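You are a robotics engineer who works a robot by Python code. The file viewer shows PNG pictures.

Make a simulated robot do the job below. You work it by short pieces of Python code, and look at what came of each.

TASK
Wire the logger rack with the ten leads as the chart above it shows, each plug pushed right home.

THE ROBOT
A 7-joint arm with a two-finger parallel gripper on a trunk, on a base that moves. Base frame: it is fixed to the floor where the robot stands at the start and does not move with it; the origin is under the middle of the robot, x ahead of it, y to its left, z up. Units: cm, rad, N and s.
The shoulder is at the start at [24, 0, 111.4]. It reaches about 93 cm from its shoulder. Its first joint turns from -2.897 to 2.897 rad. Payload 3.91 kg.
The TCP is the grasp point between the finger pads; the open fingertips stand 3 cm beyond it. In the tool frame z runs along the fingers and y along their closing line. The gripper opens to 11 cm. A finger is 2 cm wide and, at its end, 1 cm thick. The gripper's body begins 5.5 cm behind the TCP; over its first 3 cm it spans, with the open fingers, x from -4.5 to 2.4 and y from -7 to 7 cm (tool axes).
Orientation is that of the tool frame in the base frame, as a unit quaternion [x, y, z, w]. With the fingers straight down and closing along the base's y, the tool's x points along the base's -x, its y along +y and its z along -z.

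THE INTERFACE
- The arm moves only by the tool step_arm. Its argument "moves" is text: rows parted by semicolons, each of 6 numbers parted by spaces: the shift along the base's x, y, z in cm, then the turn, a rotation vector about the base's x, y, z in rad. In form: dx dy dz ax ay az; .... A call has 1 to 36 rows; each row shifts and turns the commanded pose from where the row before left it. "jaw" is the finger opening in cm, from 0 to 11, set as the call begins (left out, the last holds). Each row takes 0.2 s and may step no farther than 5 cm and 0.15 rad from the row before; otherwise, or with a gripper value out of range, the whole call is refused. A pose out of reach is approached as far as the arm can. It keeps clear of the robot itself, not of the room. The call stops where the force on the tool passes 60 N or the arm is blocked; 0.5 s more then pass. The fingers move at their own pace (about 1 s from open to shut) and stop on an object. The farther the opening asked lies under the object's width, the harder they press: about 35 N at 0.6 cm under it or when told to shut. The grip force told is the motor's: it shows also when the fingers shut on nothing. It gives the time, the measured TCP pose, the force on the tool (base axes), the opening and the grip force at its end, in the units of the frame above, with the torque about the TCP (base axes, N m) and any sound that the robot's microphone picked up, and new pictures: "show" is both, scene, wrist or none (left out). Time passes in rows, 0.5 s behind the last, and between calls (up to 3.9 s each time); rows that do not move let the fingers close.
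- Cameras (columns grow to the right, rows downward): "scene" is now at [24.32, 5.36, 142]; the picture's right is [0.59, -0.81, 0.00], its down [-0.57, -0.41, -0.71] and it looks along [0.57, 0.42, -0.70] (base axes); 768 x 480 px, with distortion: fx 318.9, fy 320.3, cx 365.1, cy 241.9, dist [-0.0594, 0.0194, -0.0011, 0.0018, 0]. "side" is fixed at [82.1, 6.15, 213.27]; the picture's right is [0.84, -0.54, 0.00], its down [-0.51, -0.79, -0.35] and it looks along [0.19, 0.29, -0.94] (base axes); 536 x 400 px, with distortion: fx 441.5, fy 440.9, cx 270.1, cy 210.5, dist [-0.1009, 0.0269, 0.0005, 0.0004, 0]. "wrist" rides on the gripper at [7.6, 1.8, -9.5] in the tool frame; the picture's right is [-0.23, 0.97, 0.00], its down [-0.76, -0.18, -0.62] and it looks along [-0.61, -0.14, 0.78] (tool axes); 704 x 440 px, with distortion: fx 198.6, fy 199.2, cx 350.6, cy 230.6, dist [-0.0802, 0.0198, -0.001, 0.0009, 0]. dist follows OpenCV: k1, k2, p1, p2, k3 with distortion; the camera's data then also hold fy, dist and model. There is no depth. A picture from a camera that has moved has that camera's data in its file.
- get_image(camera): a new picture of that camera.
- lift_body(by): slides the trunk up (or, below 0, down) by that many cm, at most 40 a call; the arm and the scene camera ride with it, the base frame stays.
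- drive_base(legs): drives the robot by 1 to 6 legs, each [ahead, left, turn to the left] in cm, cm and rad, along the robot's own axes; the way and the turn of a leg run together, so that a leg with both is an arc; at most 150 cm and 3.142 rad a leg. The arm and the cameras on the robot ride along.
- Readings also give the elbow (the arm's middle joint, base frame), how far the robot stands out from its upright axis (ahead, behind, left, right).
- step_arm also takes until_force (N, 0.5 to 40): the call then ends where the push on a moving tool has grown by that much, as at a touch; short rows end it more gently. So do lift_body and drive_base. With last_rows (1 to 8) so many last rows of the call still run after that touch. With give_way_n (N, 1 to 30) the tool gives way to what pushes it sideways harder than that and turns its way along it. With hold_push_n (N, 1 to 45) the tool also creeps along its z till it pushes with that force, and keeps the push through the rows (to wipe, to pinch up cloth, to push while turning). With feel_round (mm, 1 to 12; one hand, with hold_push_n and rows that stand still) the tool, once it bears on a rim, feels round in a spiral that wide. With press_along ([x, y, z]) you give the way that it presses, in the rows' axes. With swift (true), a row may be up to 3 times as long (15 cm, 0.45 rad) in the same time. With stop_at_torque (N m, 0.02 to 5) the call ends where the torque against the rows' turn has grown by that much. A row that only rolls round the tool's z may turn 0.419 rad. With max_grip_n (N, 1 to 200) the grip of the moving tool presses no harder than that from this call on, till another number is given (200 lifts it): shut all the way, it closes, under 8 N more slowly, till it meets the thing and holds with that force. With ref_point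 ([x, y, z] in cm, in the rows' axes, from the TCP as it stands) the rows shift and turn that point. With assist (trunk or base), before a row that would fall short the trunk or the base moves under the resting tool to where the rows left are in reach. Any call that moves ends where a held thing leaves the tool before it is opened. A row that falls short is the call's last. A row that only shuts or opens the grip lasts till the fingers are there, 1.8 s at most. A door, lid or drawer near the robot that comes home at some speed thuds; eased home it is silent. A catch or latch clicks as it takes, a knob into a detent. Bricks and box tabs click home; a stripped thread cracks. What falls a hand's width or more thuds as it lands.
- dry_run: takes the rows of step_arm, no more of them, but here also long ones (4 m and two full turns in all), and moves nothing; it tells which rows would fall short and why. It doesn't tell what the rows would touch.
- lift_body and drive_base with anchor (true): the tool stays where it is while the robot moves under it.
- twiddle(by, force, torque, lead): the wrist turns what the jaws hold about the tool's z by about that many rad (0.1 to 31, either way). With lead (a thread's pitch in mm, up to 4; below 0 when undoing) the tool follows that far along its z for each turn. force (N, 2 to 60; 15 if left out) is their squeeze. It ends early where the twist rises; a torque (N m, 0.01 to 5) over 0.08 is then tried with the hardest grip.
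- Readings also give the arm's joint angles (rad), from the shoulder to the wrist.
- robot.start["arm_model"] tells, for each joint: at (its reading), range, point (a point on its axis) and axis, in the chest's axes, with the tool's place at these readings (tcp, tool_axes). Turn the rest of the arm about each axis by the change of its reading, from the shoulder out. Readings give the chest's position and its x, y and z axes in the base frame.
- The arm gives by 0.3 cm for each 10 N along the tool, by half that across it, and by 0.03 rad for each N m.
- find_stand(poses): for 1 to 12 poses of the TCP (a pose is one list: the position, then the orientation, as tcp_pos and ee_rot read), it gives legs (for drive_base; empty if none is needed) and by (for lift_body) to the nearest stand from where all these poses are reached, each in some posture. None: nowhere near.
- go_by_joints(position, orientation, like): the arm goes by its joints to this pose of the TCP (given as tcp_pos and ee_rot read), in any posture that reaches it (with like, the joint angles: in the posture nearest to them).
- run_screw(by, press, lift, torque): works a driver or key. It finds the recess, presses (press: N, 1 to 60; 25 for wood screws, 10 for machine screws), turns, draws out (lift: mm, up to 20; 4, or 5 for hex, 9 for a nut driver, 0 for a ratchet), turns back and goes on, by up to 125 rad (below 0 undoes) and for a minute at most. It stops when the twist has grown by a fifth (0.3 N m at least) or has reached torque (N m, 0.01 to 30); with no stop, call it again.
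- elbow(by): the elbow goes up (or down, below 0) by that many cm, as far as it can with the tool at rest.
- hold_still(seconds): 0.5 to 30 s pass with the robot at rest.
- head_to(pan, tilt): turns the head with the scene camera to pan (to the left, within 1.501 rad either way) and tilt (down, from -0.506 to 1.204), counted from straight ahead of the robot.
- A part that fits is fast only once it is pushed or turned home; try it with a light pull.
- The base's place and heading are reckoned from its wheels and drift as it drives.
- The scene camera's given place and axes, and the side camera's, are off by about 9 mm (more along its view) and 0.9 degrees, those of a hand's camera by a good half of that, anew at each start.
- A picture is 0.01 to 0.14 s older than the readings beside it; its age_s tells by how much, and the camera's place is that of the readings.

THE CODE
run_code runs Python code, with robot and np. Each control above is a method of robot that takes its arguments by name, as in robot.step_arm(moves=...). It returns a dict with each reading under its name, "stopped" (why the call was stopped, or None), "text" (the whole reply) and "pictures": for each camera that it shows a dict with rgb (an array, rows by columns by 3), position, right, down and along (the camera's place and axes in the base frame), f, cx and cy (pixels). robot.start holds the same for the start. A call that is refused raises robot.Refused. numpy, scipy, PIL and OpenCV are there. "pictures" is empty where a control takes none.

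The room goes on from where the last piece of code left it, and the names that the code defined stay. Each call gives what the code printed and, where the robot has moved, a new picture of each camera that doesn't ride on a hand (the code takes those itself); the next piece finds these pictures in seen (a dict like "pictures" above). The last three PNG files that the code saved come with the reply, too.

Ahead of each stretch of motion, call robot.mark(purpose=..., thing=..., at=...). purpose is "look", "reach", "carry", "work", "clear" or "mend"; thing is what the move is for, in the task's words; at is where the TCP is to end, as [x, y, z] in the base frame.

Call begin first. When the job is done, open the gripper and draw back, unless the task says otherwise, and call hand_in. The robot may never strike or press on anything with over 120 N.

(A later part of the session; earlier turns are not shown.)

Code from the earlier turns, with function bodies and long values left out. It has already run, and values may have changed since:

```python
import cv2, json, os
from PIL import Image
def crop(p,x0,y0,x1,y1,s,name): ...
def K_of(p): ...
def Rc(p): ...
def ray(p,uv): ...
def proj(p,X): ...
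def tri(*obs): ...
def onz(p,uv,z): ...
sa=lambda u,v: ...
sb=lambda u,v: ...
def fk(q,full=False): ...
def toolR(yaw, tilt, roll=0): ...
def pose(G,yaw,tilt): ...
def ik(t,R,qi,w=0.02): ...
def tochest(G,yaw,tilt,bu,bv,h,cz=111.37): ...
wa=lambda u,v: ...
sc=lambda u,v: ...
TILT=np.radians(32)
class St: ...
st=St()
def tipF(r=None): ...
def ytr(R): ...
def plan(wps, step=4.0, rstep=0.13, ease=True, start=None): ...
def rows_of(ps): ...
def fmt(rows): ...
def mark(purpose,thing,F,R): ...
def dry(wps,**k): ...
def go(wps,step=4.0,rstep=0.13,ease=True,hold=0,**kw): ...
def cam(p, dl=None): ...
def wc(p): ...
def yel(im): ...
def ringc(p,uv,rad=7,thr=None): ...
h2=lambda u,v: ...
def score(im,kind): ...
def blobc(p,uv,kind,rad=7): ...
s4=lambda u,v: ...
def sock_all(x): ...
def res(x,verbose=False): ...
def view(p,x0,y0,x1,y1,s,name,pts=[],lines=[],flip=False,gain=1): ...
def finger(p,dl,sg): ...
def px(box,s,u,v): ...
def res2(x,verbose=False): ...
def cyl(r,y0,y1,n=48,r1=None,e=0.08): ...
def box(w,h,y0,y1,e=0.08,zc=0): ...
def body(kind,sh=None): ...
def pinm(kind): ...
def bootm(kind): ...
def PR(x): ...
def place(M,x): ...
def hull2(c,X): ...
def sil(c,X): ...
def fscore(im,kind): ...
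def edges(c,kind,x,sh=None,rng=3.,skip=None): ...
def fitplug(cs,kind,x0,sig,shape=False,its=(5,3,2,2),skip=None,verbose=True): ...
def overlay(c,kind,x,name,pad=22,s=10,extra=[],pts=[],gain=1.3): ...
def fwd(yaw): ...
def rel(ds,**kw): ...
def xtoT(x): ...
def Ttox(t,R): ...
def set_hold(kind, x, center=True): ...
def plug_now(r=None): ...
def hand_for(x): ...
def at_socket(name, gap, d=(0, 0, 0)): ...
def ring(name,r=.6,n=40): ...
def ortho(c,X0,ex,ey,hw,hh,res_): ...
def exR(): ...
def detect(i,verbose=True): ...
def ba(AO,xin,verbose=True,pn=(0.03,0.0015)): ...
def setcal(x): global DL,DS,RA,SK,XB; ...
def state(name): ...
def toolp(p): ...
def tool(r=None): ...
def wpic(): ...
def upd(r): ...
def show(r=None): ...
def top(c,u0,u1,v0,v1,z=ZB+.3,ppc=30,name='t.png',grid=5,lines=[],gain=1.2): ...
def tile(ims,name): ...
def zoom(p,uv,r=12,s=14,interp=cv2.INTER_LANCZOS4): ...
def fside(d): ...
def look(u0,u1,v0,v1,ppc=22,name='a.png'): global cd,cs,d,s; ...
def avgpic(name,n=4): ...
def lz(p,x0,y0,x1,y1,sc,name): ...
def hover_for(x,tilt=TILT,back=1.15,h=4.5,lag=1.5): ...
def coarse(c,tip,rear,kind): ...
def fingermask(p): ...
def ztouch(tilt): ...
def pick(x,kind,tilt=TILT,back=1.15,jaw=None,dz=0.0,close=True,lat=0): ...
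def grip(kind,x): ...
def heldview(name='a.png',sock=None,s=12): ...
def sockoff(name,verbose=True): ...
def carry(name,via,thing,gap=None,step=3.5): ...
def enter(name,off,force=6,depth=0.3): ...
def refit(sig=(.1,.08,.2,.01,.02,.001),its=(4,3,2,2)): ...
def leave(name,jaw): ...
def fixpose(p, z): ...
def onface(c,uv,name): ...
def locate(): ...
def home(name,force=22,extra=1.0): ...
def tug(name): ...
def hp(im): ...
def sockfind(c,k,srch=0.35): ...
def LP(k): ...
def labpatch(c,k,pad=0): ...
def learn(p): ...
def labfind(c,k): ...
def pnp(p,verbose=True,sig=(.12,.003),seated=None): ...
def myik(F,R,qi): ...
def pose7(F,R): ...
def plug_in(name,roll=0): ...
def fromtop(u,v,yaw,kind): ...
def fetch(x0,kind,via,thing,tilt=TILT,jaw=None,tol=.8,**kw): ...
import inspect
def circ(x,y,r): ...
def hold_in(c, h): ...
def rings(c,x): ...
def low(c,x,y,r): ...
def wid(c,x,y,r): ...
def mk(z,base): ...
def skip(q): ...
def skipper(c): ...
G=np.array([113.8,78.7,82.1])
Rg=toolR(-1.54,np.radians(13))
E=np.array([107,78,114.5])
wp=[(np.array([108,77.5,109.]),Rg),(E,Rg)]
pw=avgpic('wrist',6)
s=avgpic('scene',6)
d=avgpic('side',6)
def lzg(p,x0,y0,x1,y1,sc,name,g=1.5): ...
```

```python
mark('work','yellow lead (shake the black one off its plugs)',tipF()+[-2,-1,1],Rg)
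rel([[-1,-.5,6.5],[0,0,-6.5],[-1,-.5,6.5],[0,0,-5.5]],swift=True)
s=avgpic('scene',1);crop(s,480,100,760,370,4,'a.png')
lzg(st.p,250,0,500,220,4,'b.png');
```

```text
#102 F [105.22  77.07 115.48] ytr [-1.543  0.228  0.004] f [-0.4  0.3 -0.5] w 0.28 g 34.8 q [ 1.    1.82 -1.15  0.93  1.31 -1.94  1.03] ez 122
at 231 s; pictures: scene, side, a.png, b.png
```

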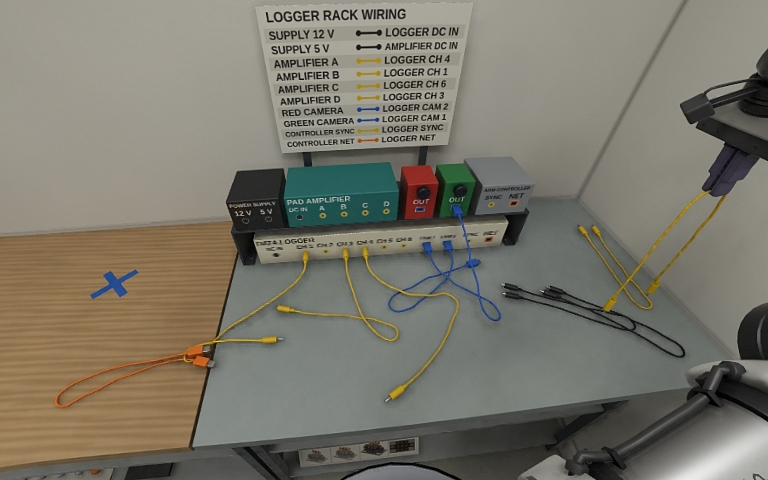

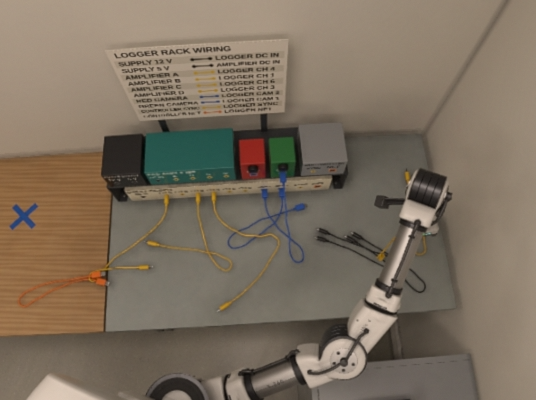

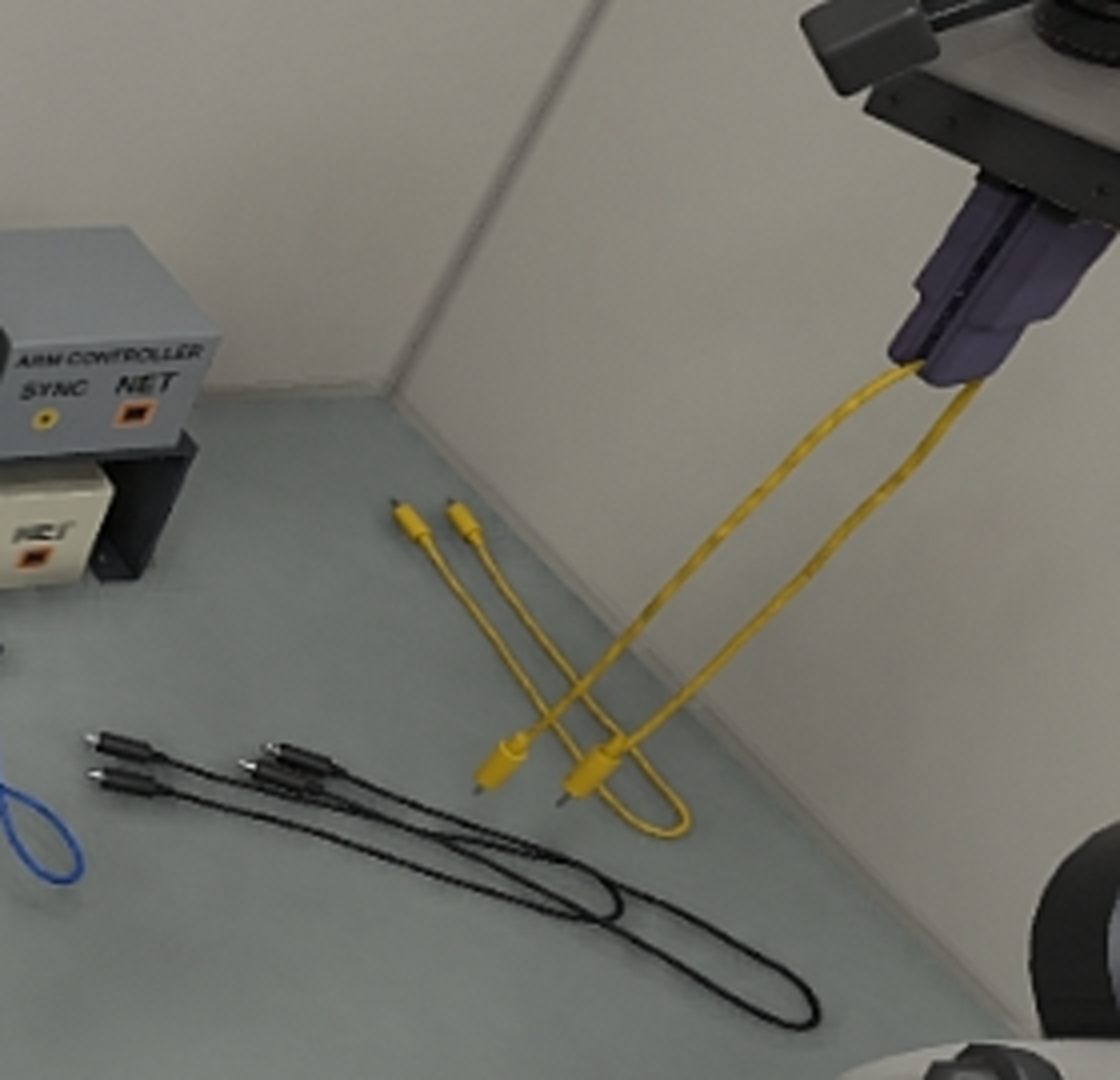

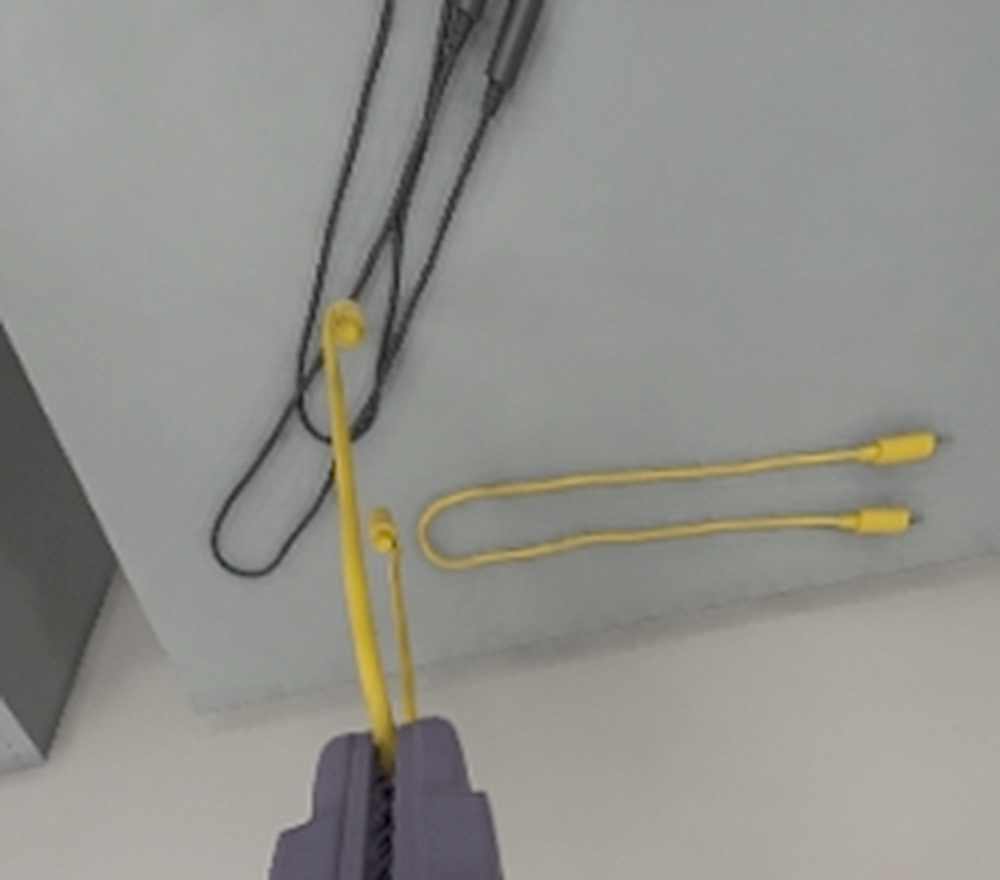

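```python
Rl=toolR(0,np.radians(6));E=np.array([98.5,68.3,82.5])
wp=[(np.array([96,70,115.]),toolR(-1.0,np.radians(10))),(np.array([80,68.3,114.]),toolR(-.1,np.radians(6))),(np.array([72,68.3,111.]),Rl),(np.array([81,68.3,103.5]),Rl),(np.array([91.5,68.3,92.5]),Rl),(E+[-1,0,1.6],Rl),(E,Rl)]
t=dry(wp,step=3.2);print(t,len(plan(wp,3.2)))
if t=='every row is in reach':
    mark('carry','yellow lead (lay it out in front of the rack)',E,Rl);go(wp,step=3.2)
look(50,110,58,102,ppc=22,name='a.png')
```

```text
every row is in reach 29
#103 F [98.36 68.06 82.56] ytr [ 0.001  0.103 -0.001] f [-0.2 -0.1 -0.1] w 0.28 g 35.2 q [ 1.5   1.43 -1.58  1.61  1.46 -1.47 -0.28] ez 106
at 240 s; pictures: scene, side, a.png
```

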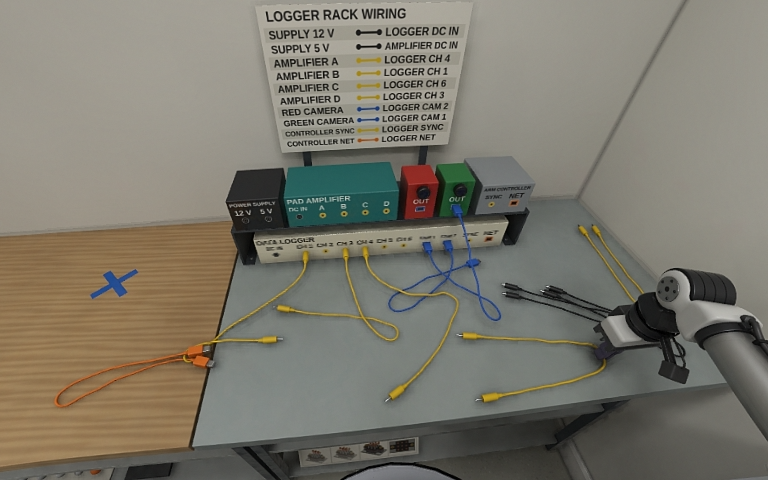

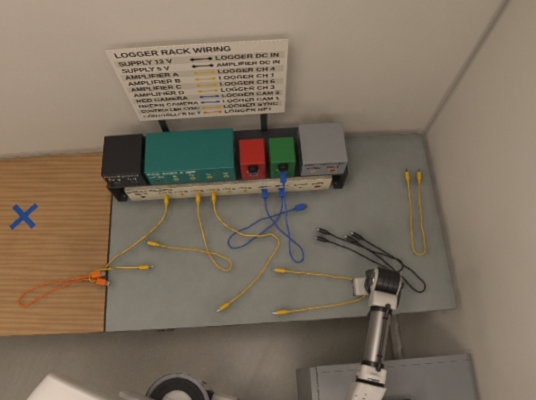

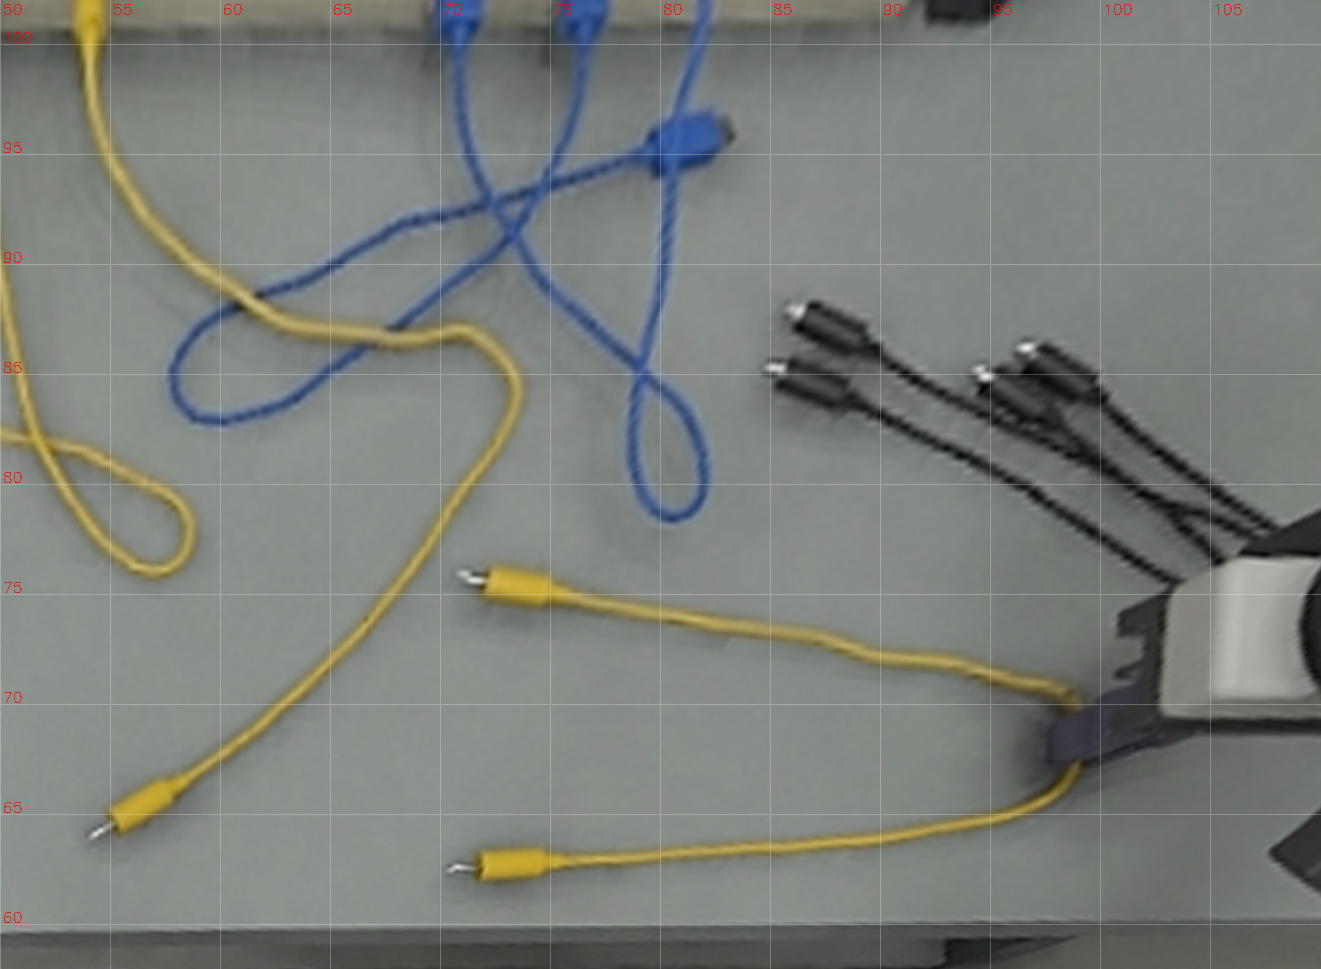

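```python
def pick(x,kind,tilt=TILT,back=1.05,jaw=None,dz=0.0,close=True,lat=0,roll=0):
    Rg=toolR(x[3],tilt,roll);G=x[:3]-back*fwd(x[3])+lat*np.array([np.cos(x[3]),np.sin(x[3]),0]);G[2]=ztouch(tilt)+dz-.2
    kw={} if jaw is None else dict(jaw=jaw)
    go([(G+[0,0,2.1],Rg),(G,Rg)],step=1.2,until_force=4,**kw)
    c=wc(st.p);x=fitplug([c],kind,x,[.25,.25,.1,.1,.01,.01],its=(5,3,2),skip=skipper(c))
    st.xpre=np.array(x,float)
    if close: grip(kind,x)
mark('clear','yellow lead',tipF()+[0,0,4],Rl);rel([[0,0,0]],jaw=2.4)
x0=fromtop(73.5,75.3,1.45,'y');F0=tipF()
x=fetch(x0,'y',[(F0+[0,0,3.5],Rl),(F0+[-5,0.5,6],toolR(.4,np.radians(12)))],'yellow plug for logger CH 6',jaw=2.7);print(x)
```

```text
#104 F [98.36 68.06 82.56] ytr [ 0.001  0.103 -0.002] f [-0.2  0.2  0.1] w 2.34 g 0.2 q [ 1.5   1.43 -1.58  1.61  1.46 -1.47 -0.28] ez 106 
#105 F [74.9  75.39 87.11] ytr [1.451 0.563 0.002] f [ 0.6 -0.7  1. ] w 2.65 g 0.1 q [ 1.34  1.29 -1.45  1.79  1.87 -1.65 -1.36] ez 102 
   pnp green* CH5 cam1* cam2* LSYNC [ 0.16 -0.36 -0.08] sd [0.06 0.06 0.07] res 0.22
fit [71.739 75.464 82.68   1.401 -0.     0.   ] n [62] med 0.08
[71.739 75.464 82.68   1.401 -0.     0.   ]
at 245 s; pictures: scene, side, b.png
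```

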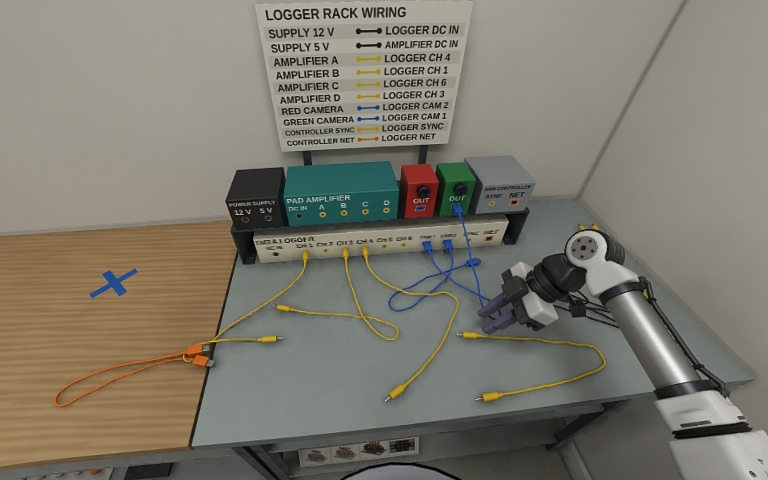

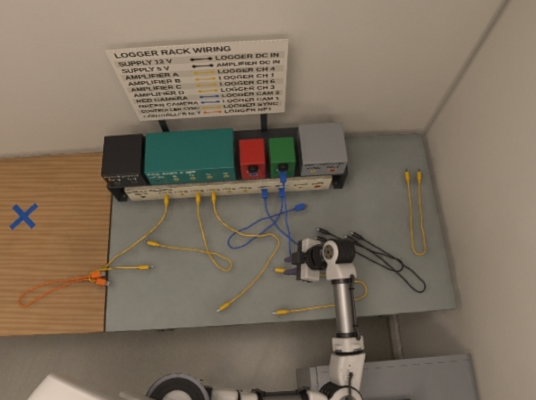

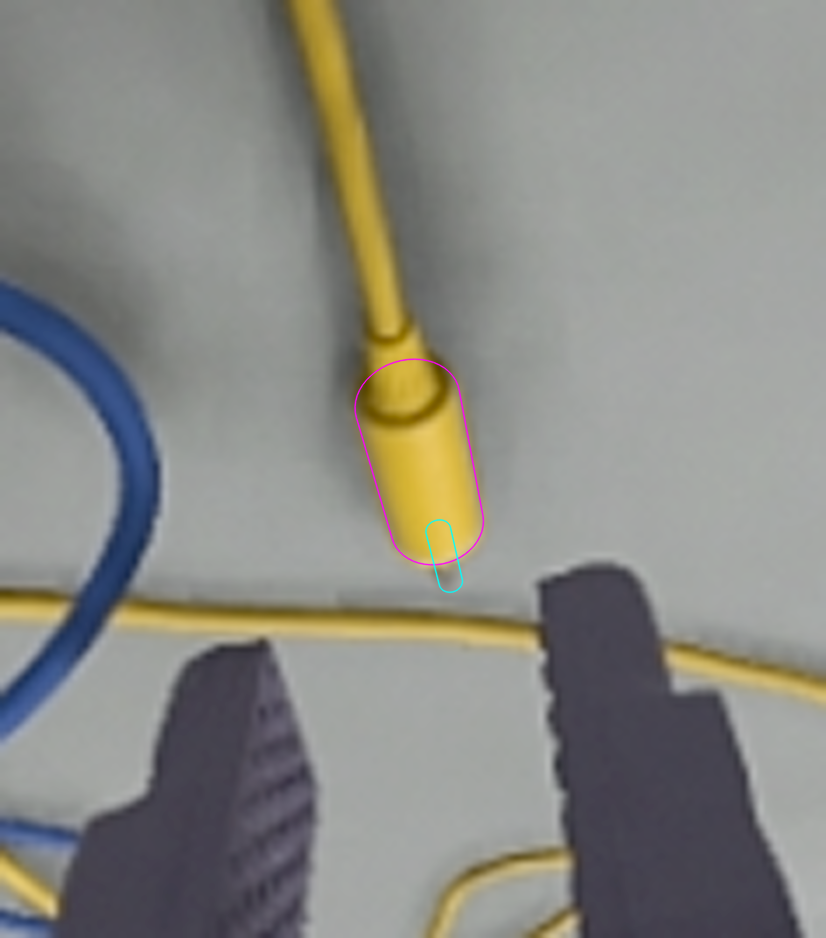

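```python
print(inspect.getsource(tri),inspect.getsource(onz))
Image.fromarray(st.p['rgb']).resize((1408,880),Image.LANCZOS).save('a.png')
lzg(avgpic('scene',3),420,190,560,350,7,'b.png',1.2);
```

```text
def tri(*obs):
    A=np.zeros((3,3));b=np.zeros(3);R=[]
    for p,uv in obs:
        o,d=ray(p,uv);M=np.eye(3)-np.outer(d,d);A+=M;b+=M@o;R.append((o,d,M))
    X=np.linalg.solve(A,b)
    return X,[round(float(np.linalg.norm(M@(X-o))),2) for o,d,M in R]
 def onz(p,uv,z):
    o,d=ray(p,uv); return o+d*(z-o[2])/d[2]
at 245 s; pictures: a.png, b.png
```

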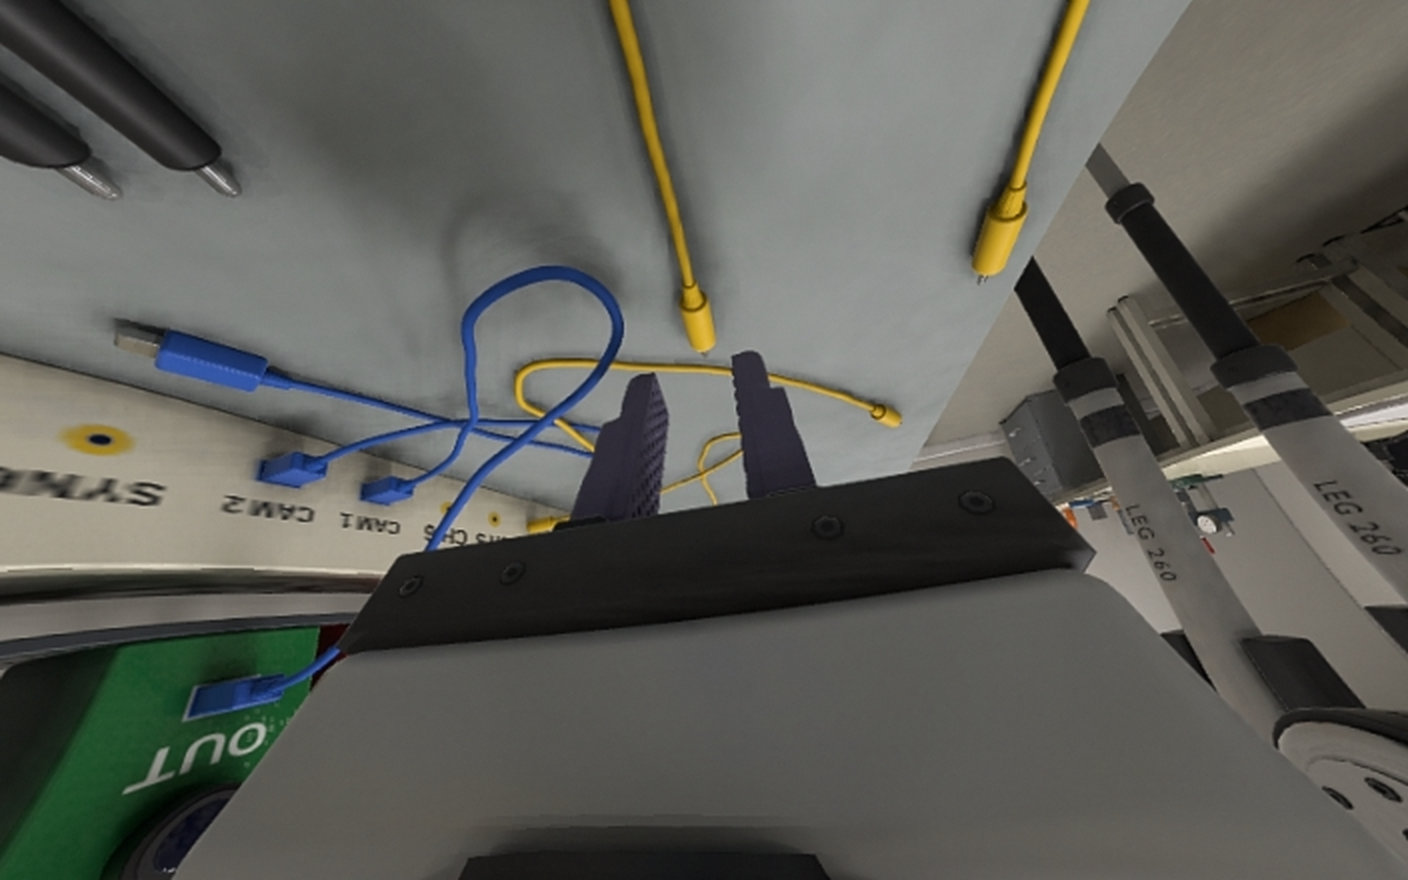

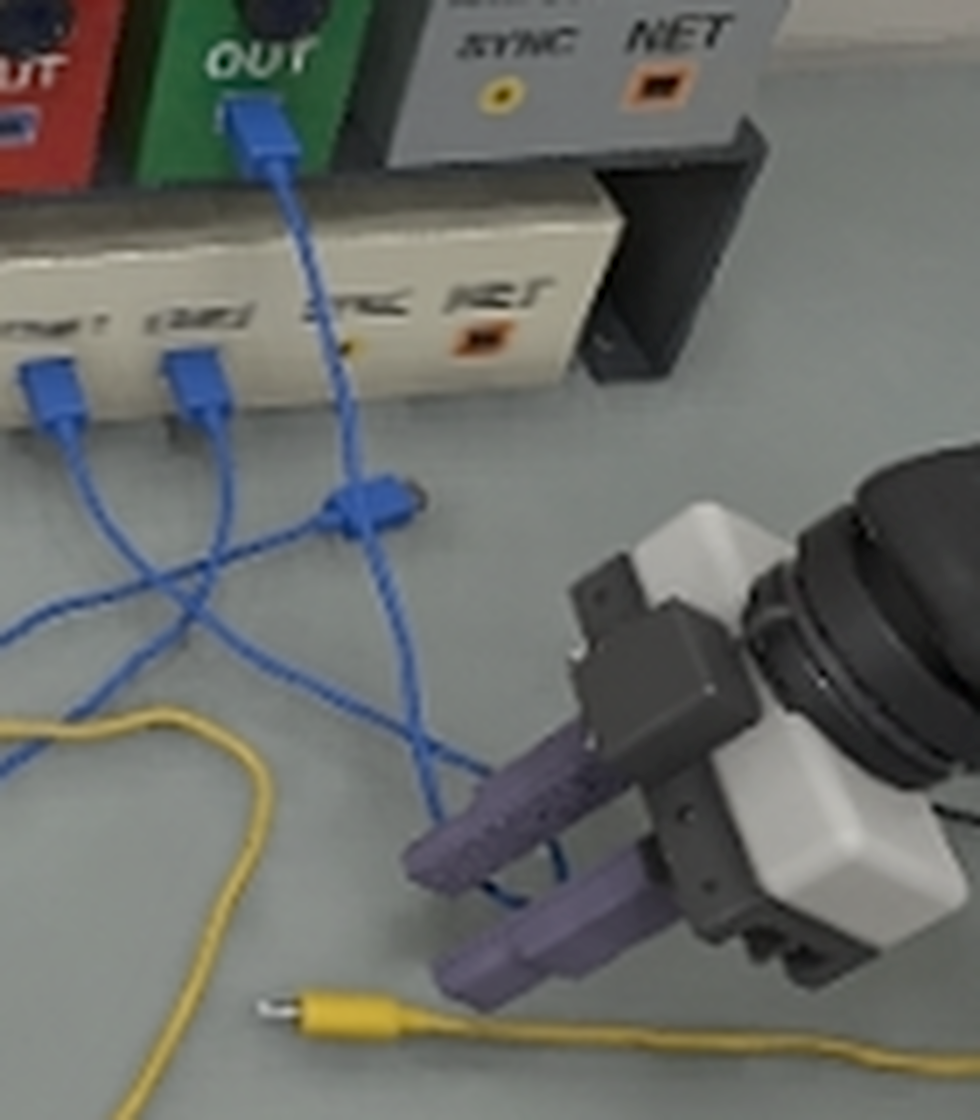

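```python
pick(x,'y');refit();heldview('b.png')
F0=tipF();Rp=tool()[1]
carry('CH6',[(F0+[-.5,-.3,3],Rp),(F0+[-1,.5,9],toolR(1.2,TILT)),(np.array([66,85,91.5]),toolR(.45,TILT)),(np.array([63.85,92.5,86.5]),None)],'yellow lead')
locate();refit();state('CH6');heldview('a.png','CH6')
```

```text
#106 F [72.79 75.46 82.44] ytr [1.401 0.56  0.   ] f [0.9 0.9 0.7] w 2.65 g 0.1 q [ 1.36  1.22 -1.53  1.84  1.78 -1.56 -1.31] ez 99 ['stopped in row 6: the force on the tool changed by as much a']
fit [71.827 75.554 82.56   1.402  0.002 -0.   ] n [72] med 0.16
#107 F [72.61 75.72 82.5 ] ytr [1.402 0.561 0.002] f [0.1 0.1 0.2] w 1.09 g 34.9 q [ 1.36  1.22 -1.53  1.84  1.78 -1.56 -1.3 ] ez 99 
   hold [0.   0.74 0.06]
   refit delta [ 0.01   0.093  0.141  0.004 -0.011  0.   ]
#108 F [63.75 97.81 84.82] ytr [0.01  0.564 0.   ] f [-0.7 -0.3 -0.3] w 1.18 g 34.7 q [ 0.87  1.31 -1.55  1.9   0.99 -1.21  0.66] ez 102 
   plug-socket: du -0.043 gap 2.346 dz -0.007 ang [ 0.005 -0.006  0.   ]
   pnp B CH2 ch3* CH5 ch5* cam2* LSYNC LNET lnet* [-0.01  0.03  0.02] sd [0.01 0.01 0.01] res 0.18
   refit delta [-0.029  0.006 -0.055 -0.001 -0.002 -0.   ]
   plug-socket: du -0.086 gap 2.312 dz -0.039 ang [ 0.003 -0.008 -0.001]
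at 253 s; pictures: scene, side, b.png, a.png
```

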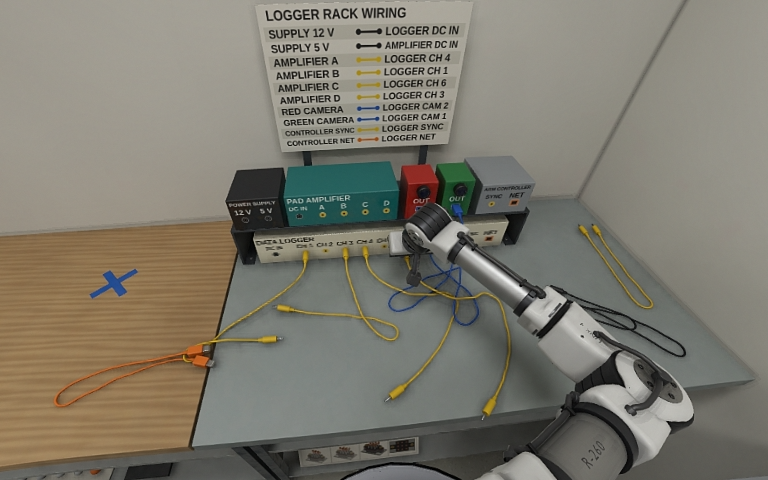

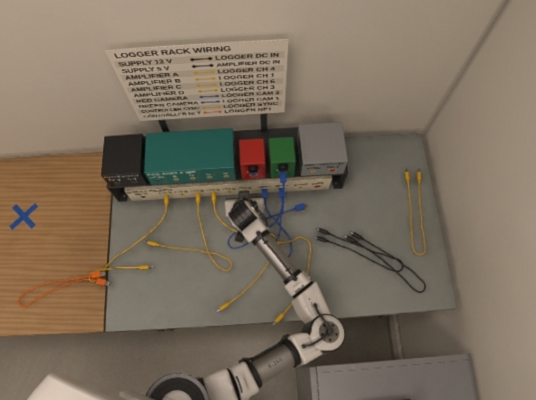

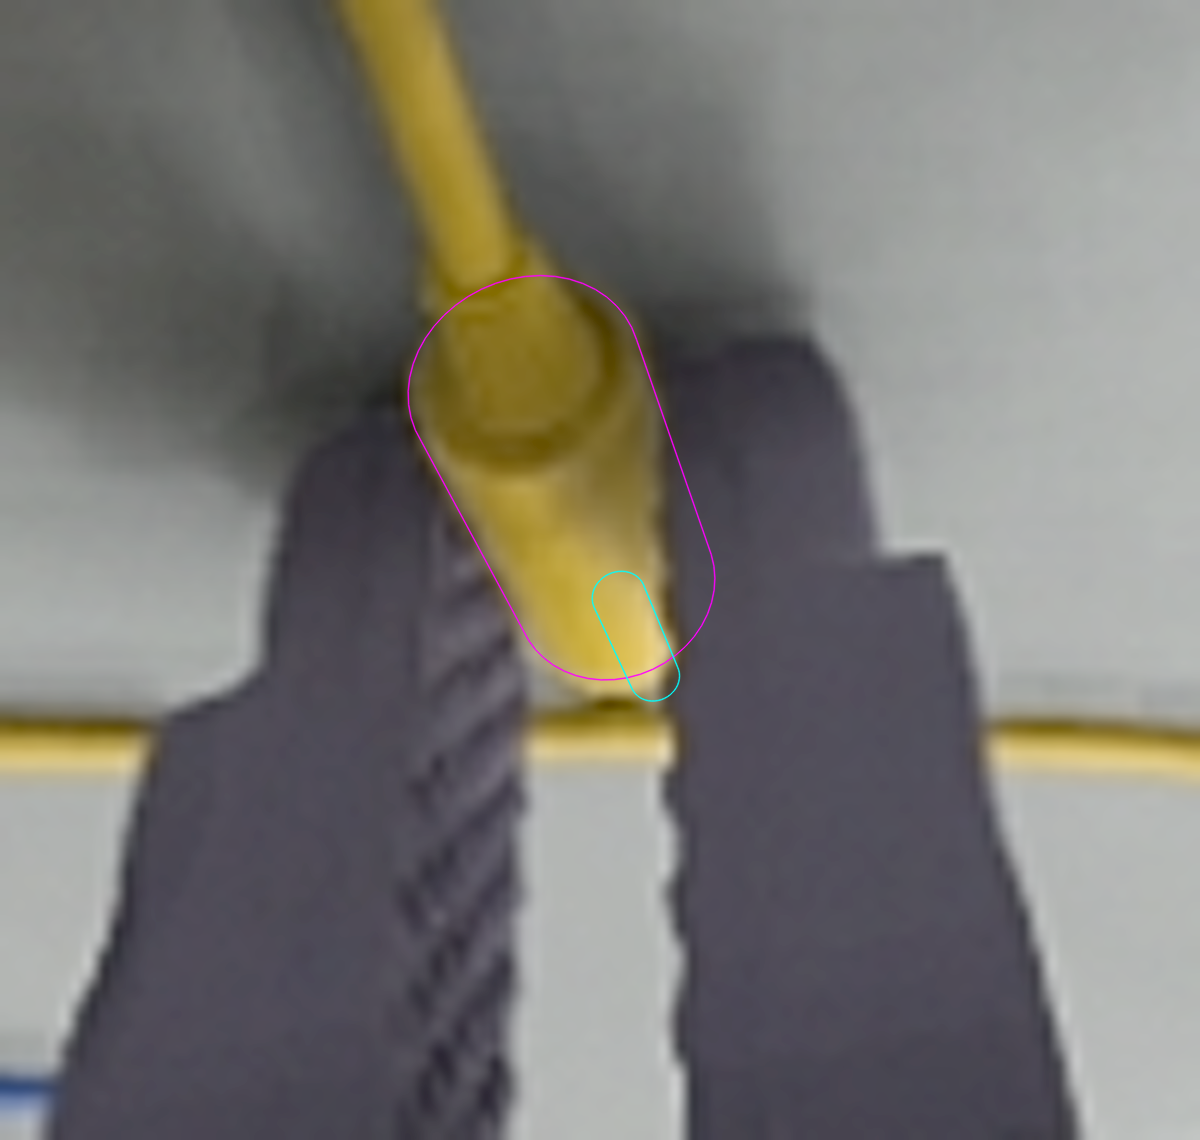

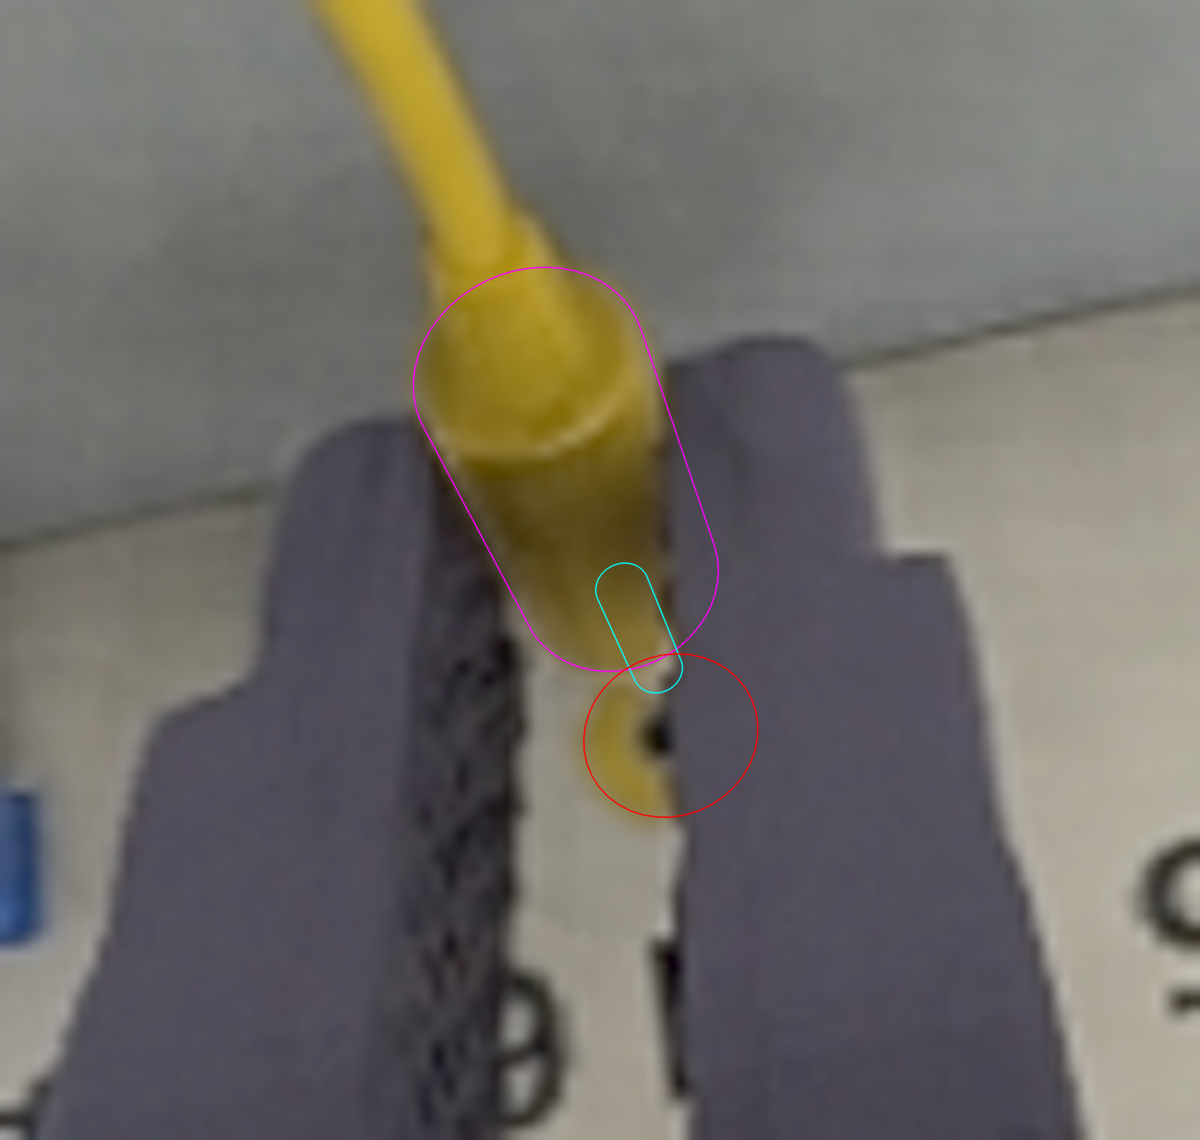

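```python
def hold_from(p,kind,x):
    t,R=toolp(p);pt,pR=xtoT(x);ht=R.T@(pt-t);hR=R.T@pR
    ht[1]=0;a=hR[:,1].copy();a[1]=0;a/=np.linalg.norm(a);xx=np.array([0,-1.,0]);hR=np.array([xx,a,np.cross(xx,a)]).T
    st.hold=(kind,ht,hR)
def holdstr():
    t,R=tool();T=toolR(0,ytr(R)[1]);return np.round(T@st.hold[1]-3*T[:,2],2)
print(holdstr());hA=st.hold
hold_from(st.W[106],'y',st.xpre);print(holdstr());refit();print(holdstr());state('CH6')
ims=[cv2.resize(p['rgb'][130:250,270:420],None,fx=5,fy=5,interpolation=cv2.INTER_LANCZOS4) for p in st.W[106:108]]
Image.fromarray(np.hstack(ims)).save('b.png')
look(55,95,55,102,ppc=22,name='a.png')
```

```text
[0.06 0.76 0.14]
[0.   0.97 0.13]
   refit delta [ 0.097 -0.028 -0.074  0.001 -0.001 -0.   ]
[0.1  0.94 0.06]
   plug-socket: du -0.054 gap 2.130 dz -0.129 ang [ 0.001  0.005 -0.001]
at 253 s; pictures: b.png, a.png
```

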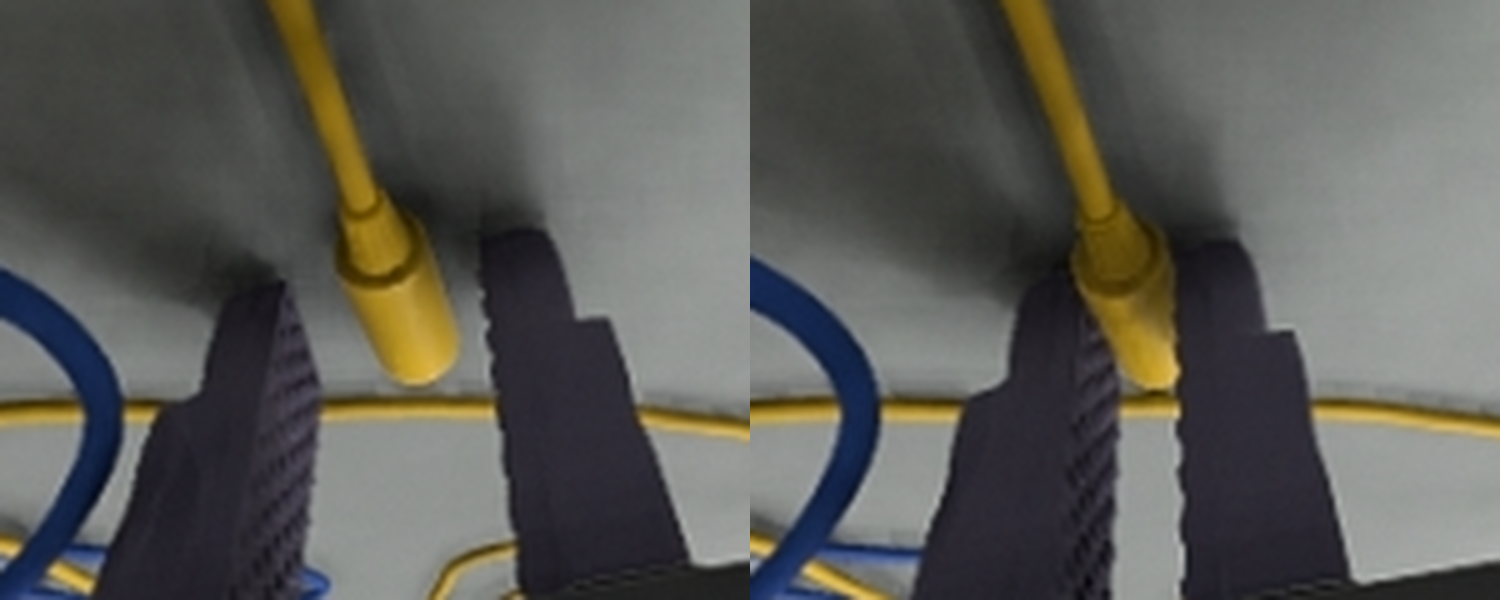

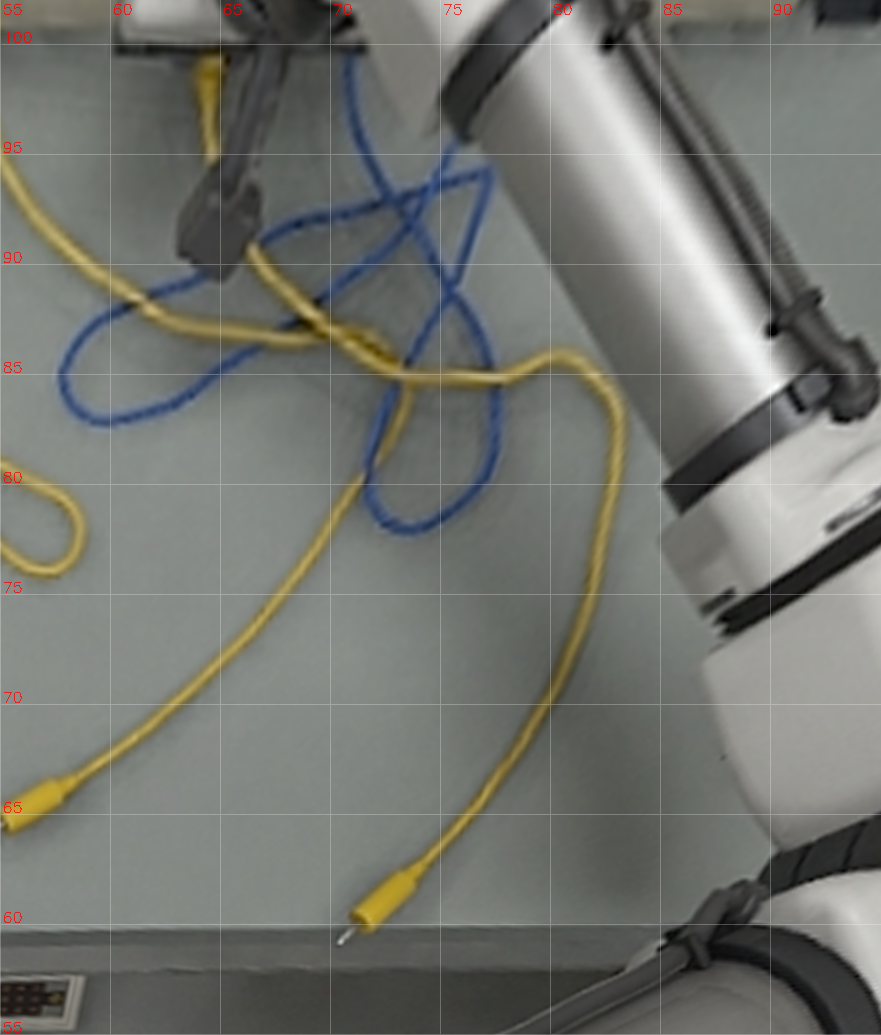

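```python
def pick(x,kind,tilt=TILT,back=1.05,jaw=None,dz=0.0,close=True,lat=0,roll=0):
    Rg=toolR(x[3],tilt,roll);G=x[:3]-back*fwd(x[3])+lat*np.array([np.cos(x[3]),np.sin(x[3]),0]);G[2]=ztouch(tilt)+dz-.2
    kw={} if jaw is None else dict(jaw=jaw)
    go([(G+[0,0,2.1],Rg),(G,Rg)],step=1.2,until_force=4,**kw)
    c=wc(st.p);x=fitplug([c],kind,x,[.25,.25,.1,.1,.01,.01],its=(5,3,2),skip=skipper(c))
    st.xpre=np.array(x,float);st.ppre=st.p
    if close: shut(kind)
def shut(kind):
    rel([[0,0,0]],jaw=0)
    if st.r['grasp_force']<25: rel([[0,0,0]])
    hold_from(st.ppre,kind,st.xpre);print('   hold',holdstr())
ok=plug_in('CH6');print(ok);heldview('a.png','CH6')
look(25,90,55,102,ppc=20,name='b.png')
```

```text
plug-socket: du -0.054 gap 2.130 dz -0.129 ang [ 0.001  0.005 -0.001]
#109 F [63.94 98.16 85.09] ytr [ 0.01   0.566 -0.001] f [ 0.4  0.1 -0.9] w 1.18 g 34.8 q [ 0.86  1.31 -1.54  1.88  1.   -1.22  0.65] ez 102 
   pnp B net* CH2 ch2* ch3* ch4* CH5 ch5* cam2* LSYNC LNET lnet* [-0.16  0.03  0.01] sd [0.01 0.01 0.01] res 0.17
   plug-socket: du 0.003 gap 1.779 dz 0.132 ang [ 0.001  0.007 -0.001]
#110 F [63.75 99.53 85.02] ytr [ 0.008  0.571 -0.001] f [0.3 0.2 2. ] w 1.18 g 35.2 q [ 0.83  1.3  -1.54  1.84  0.99 -1.21  0.64] ez 102 ['stopped in row 10: the force on the tool changed by as much ']
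   pnp NET CH2 ch3* ch4* CH5 ch5* cam1* cam2* LSYNC LNET lnet* [-0.02 -0.09 -0.08] sd [0.01 0.01 0.01] res 0.24
   plug-socket: du -0.047 gap 0.522 dz -0.033 ang [ 0.     0.011 -0.002]
   plug-socket: du -0.047 gap 0.522 dz -0.033 ang [ 0.     0.011 -0.002]
#111 F [63.8  99.97 84.97] ytr [ 0.009  0.558 -0.007] f [ 2.3 -3.6  3.9] w 1.18 g 34.6 q [ 0.81  1.31 -1.53  1.82  1.   -1.22  0.63] ez 102 ['heard: snap', 'stopped in row 9: the force on the tool changed by as much a']
#112 F [ 63.81 100.05  84.83] ytr [0.008 0.573 0.001] f [-0.   3.2  2.9] w 1.18 g 34.9 q [ 0.82  1.3  -1.53  1.82  0.99 -1.2   0.63] ez 101 
   pnp B SYNC NET CH2 ch3* ch4* CH5 ch5* cam1* cam2* LSYNC LNET lnet* [-0.08 -0.06  0.11] sd [0.01 0.01 0.01] res 0.25
   plug-socket: du -0.035 gap -0.027 dz -0.032 ang [0.    0.014 0.001]
    CH6 ['heard: snap'] pull 3.2 gap -0.03
True
at 261 s; pictures: scene, side, a.png, b.png
```

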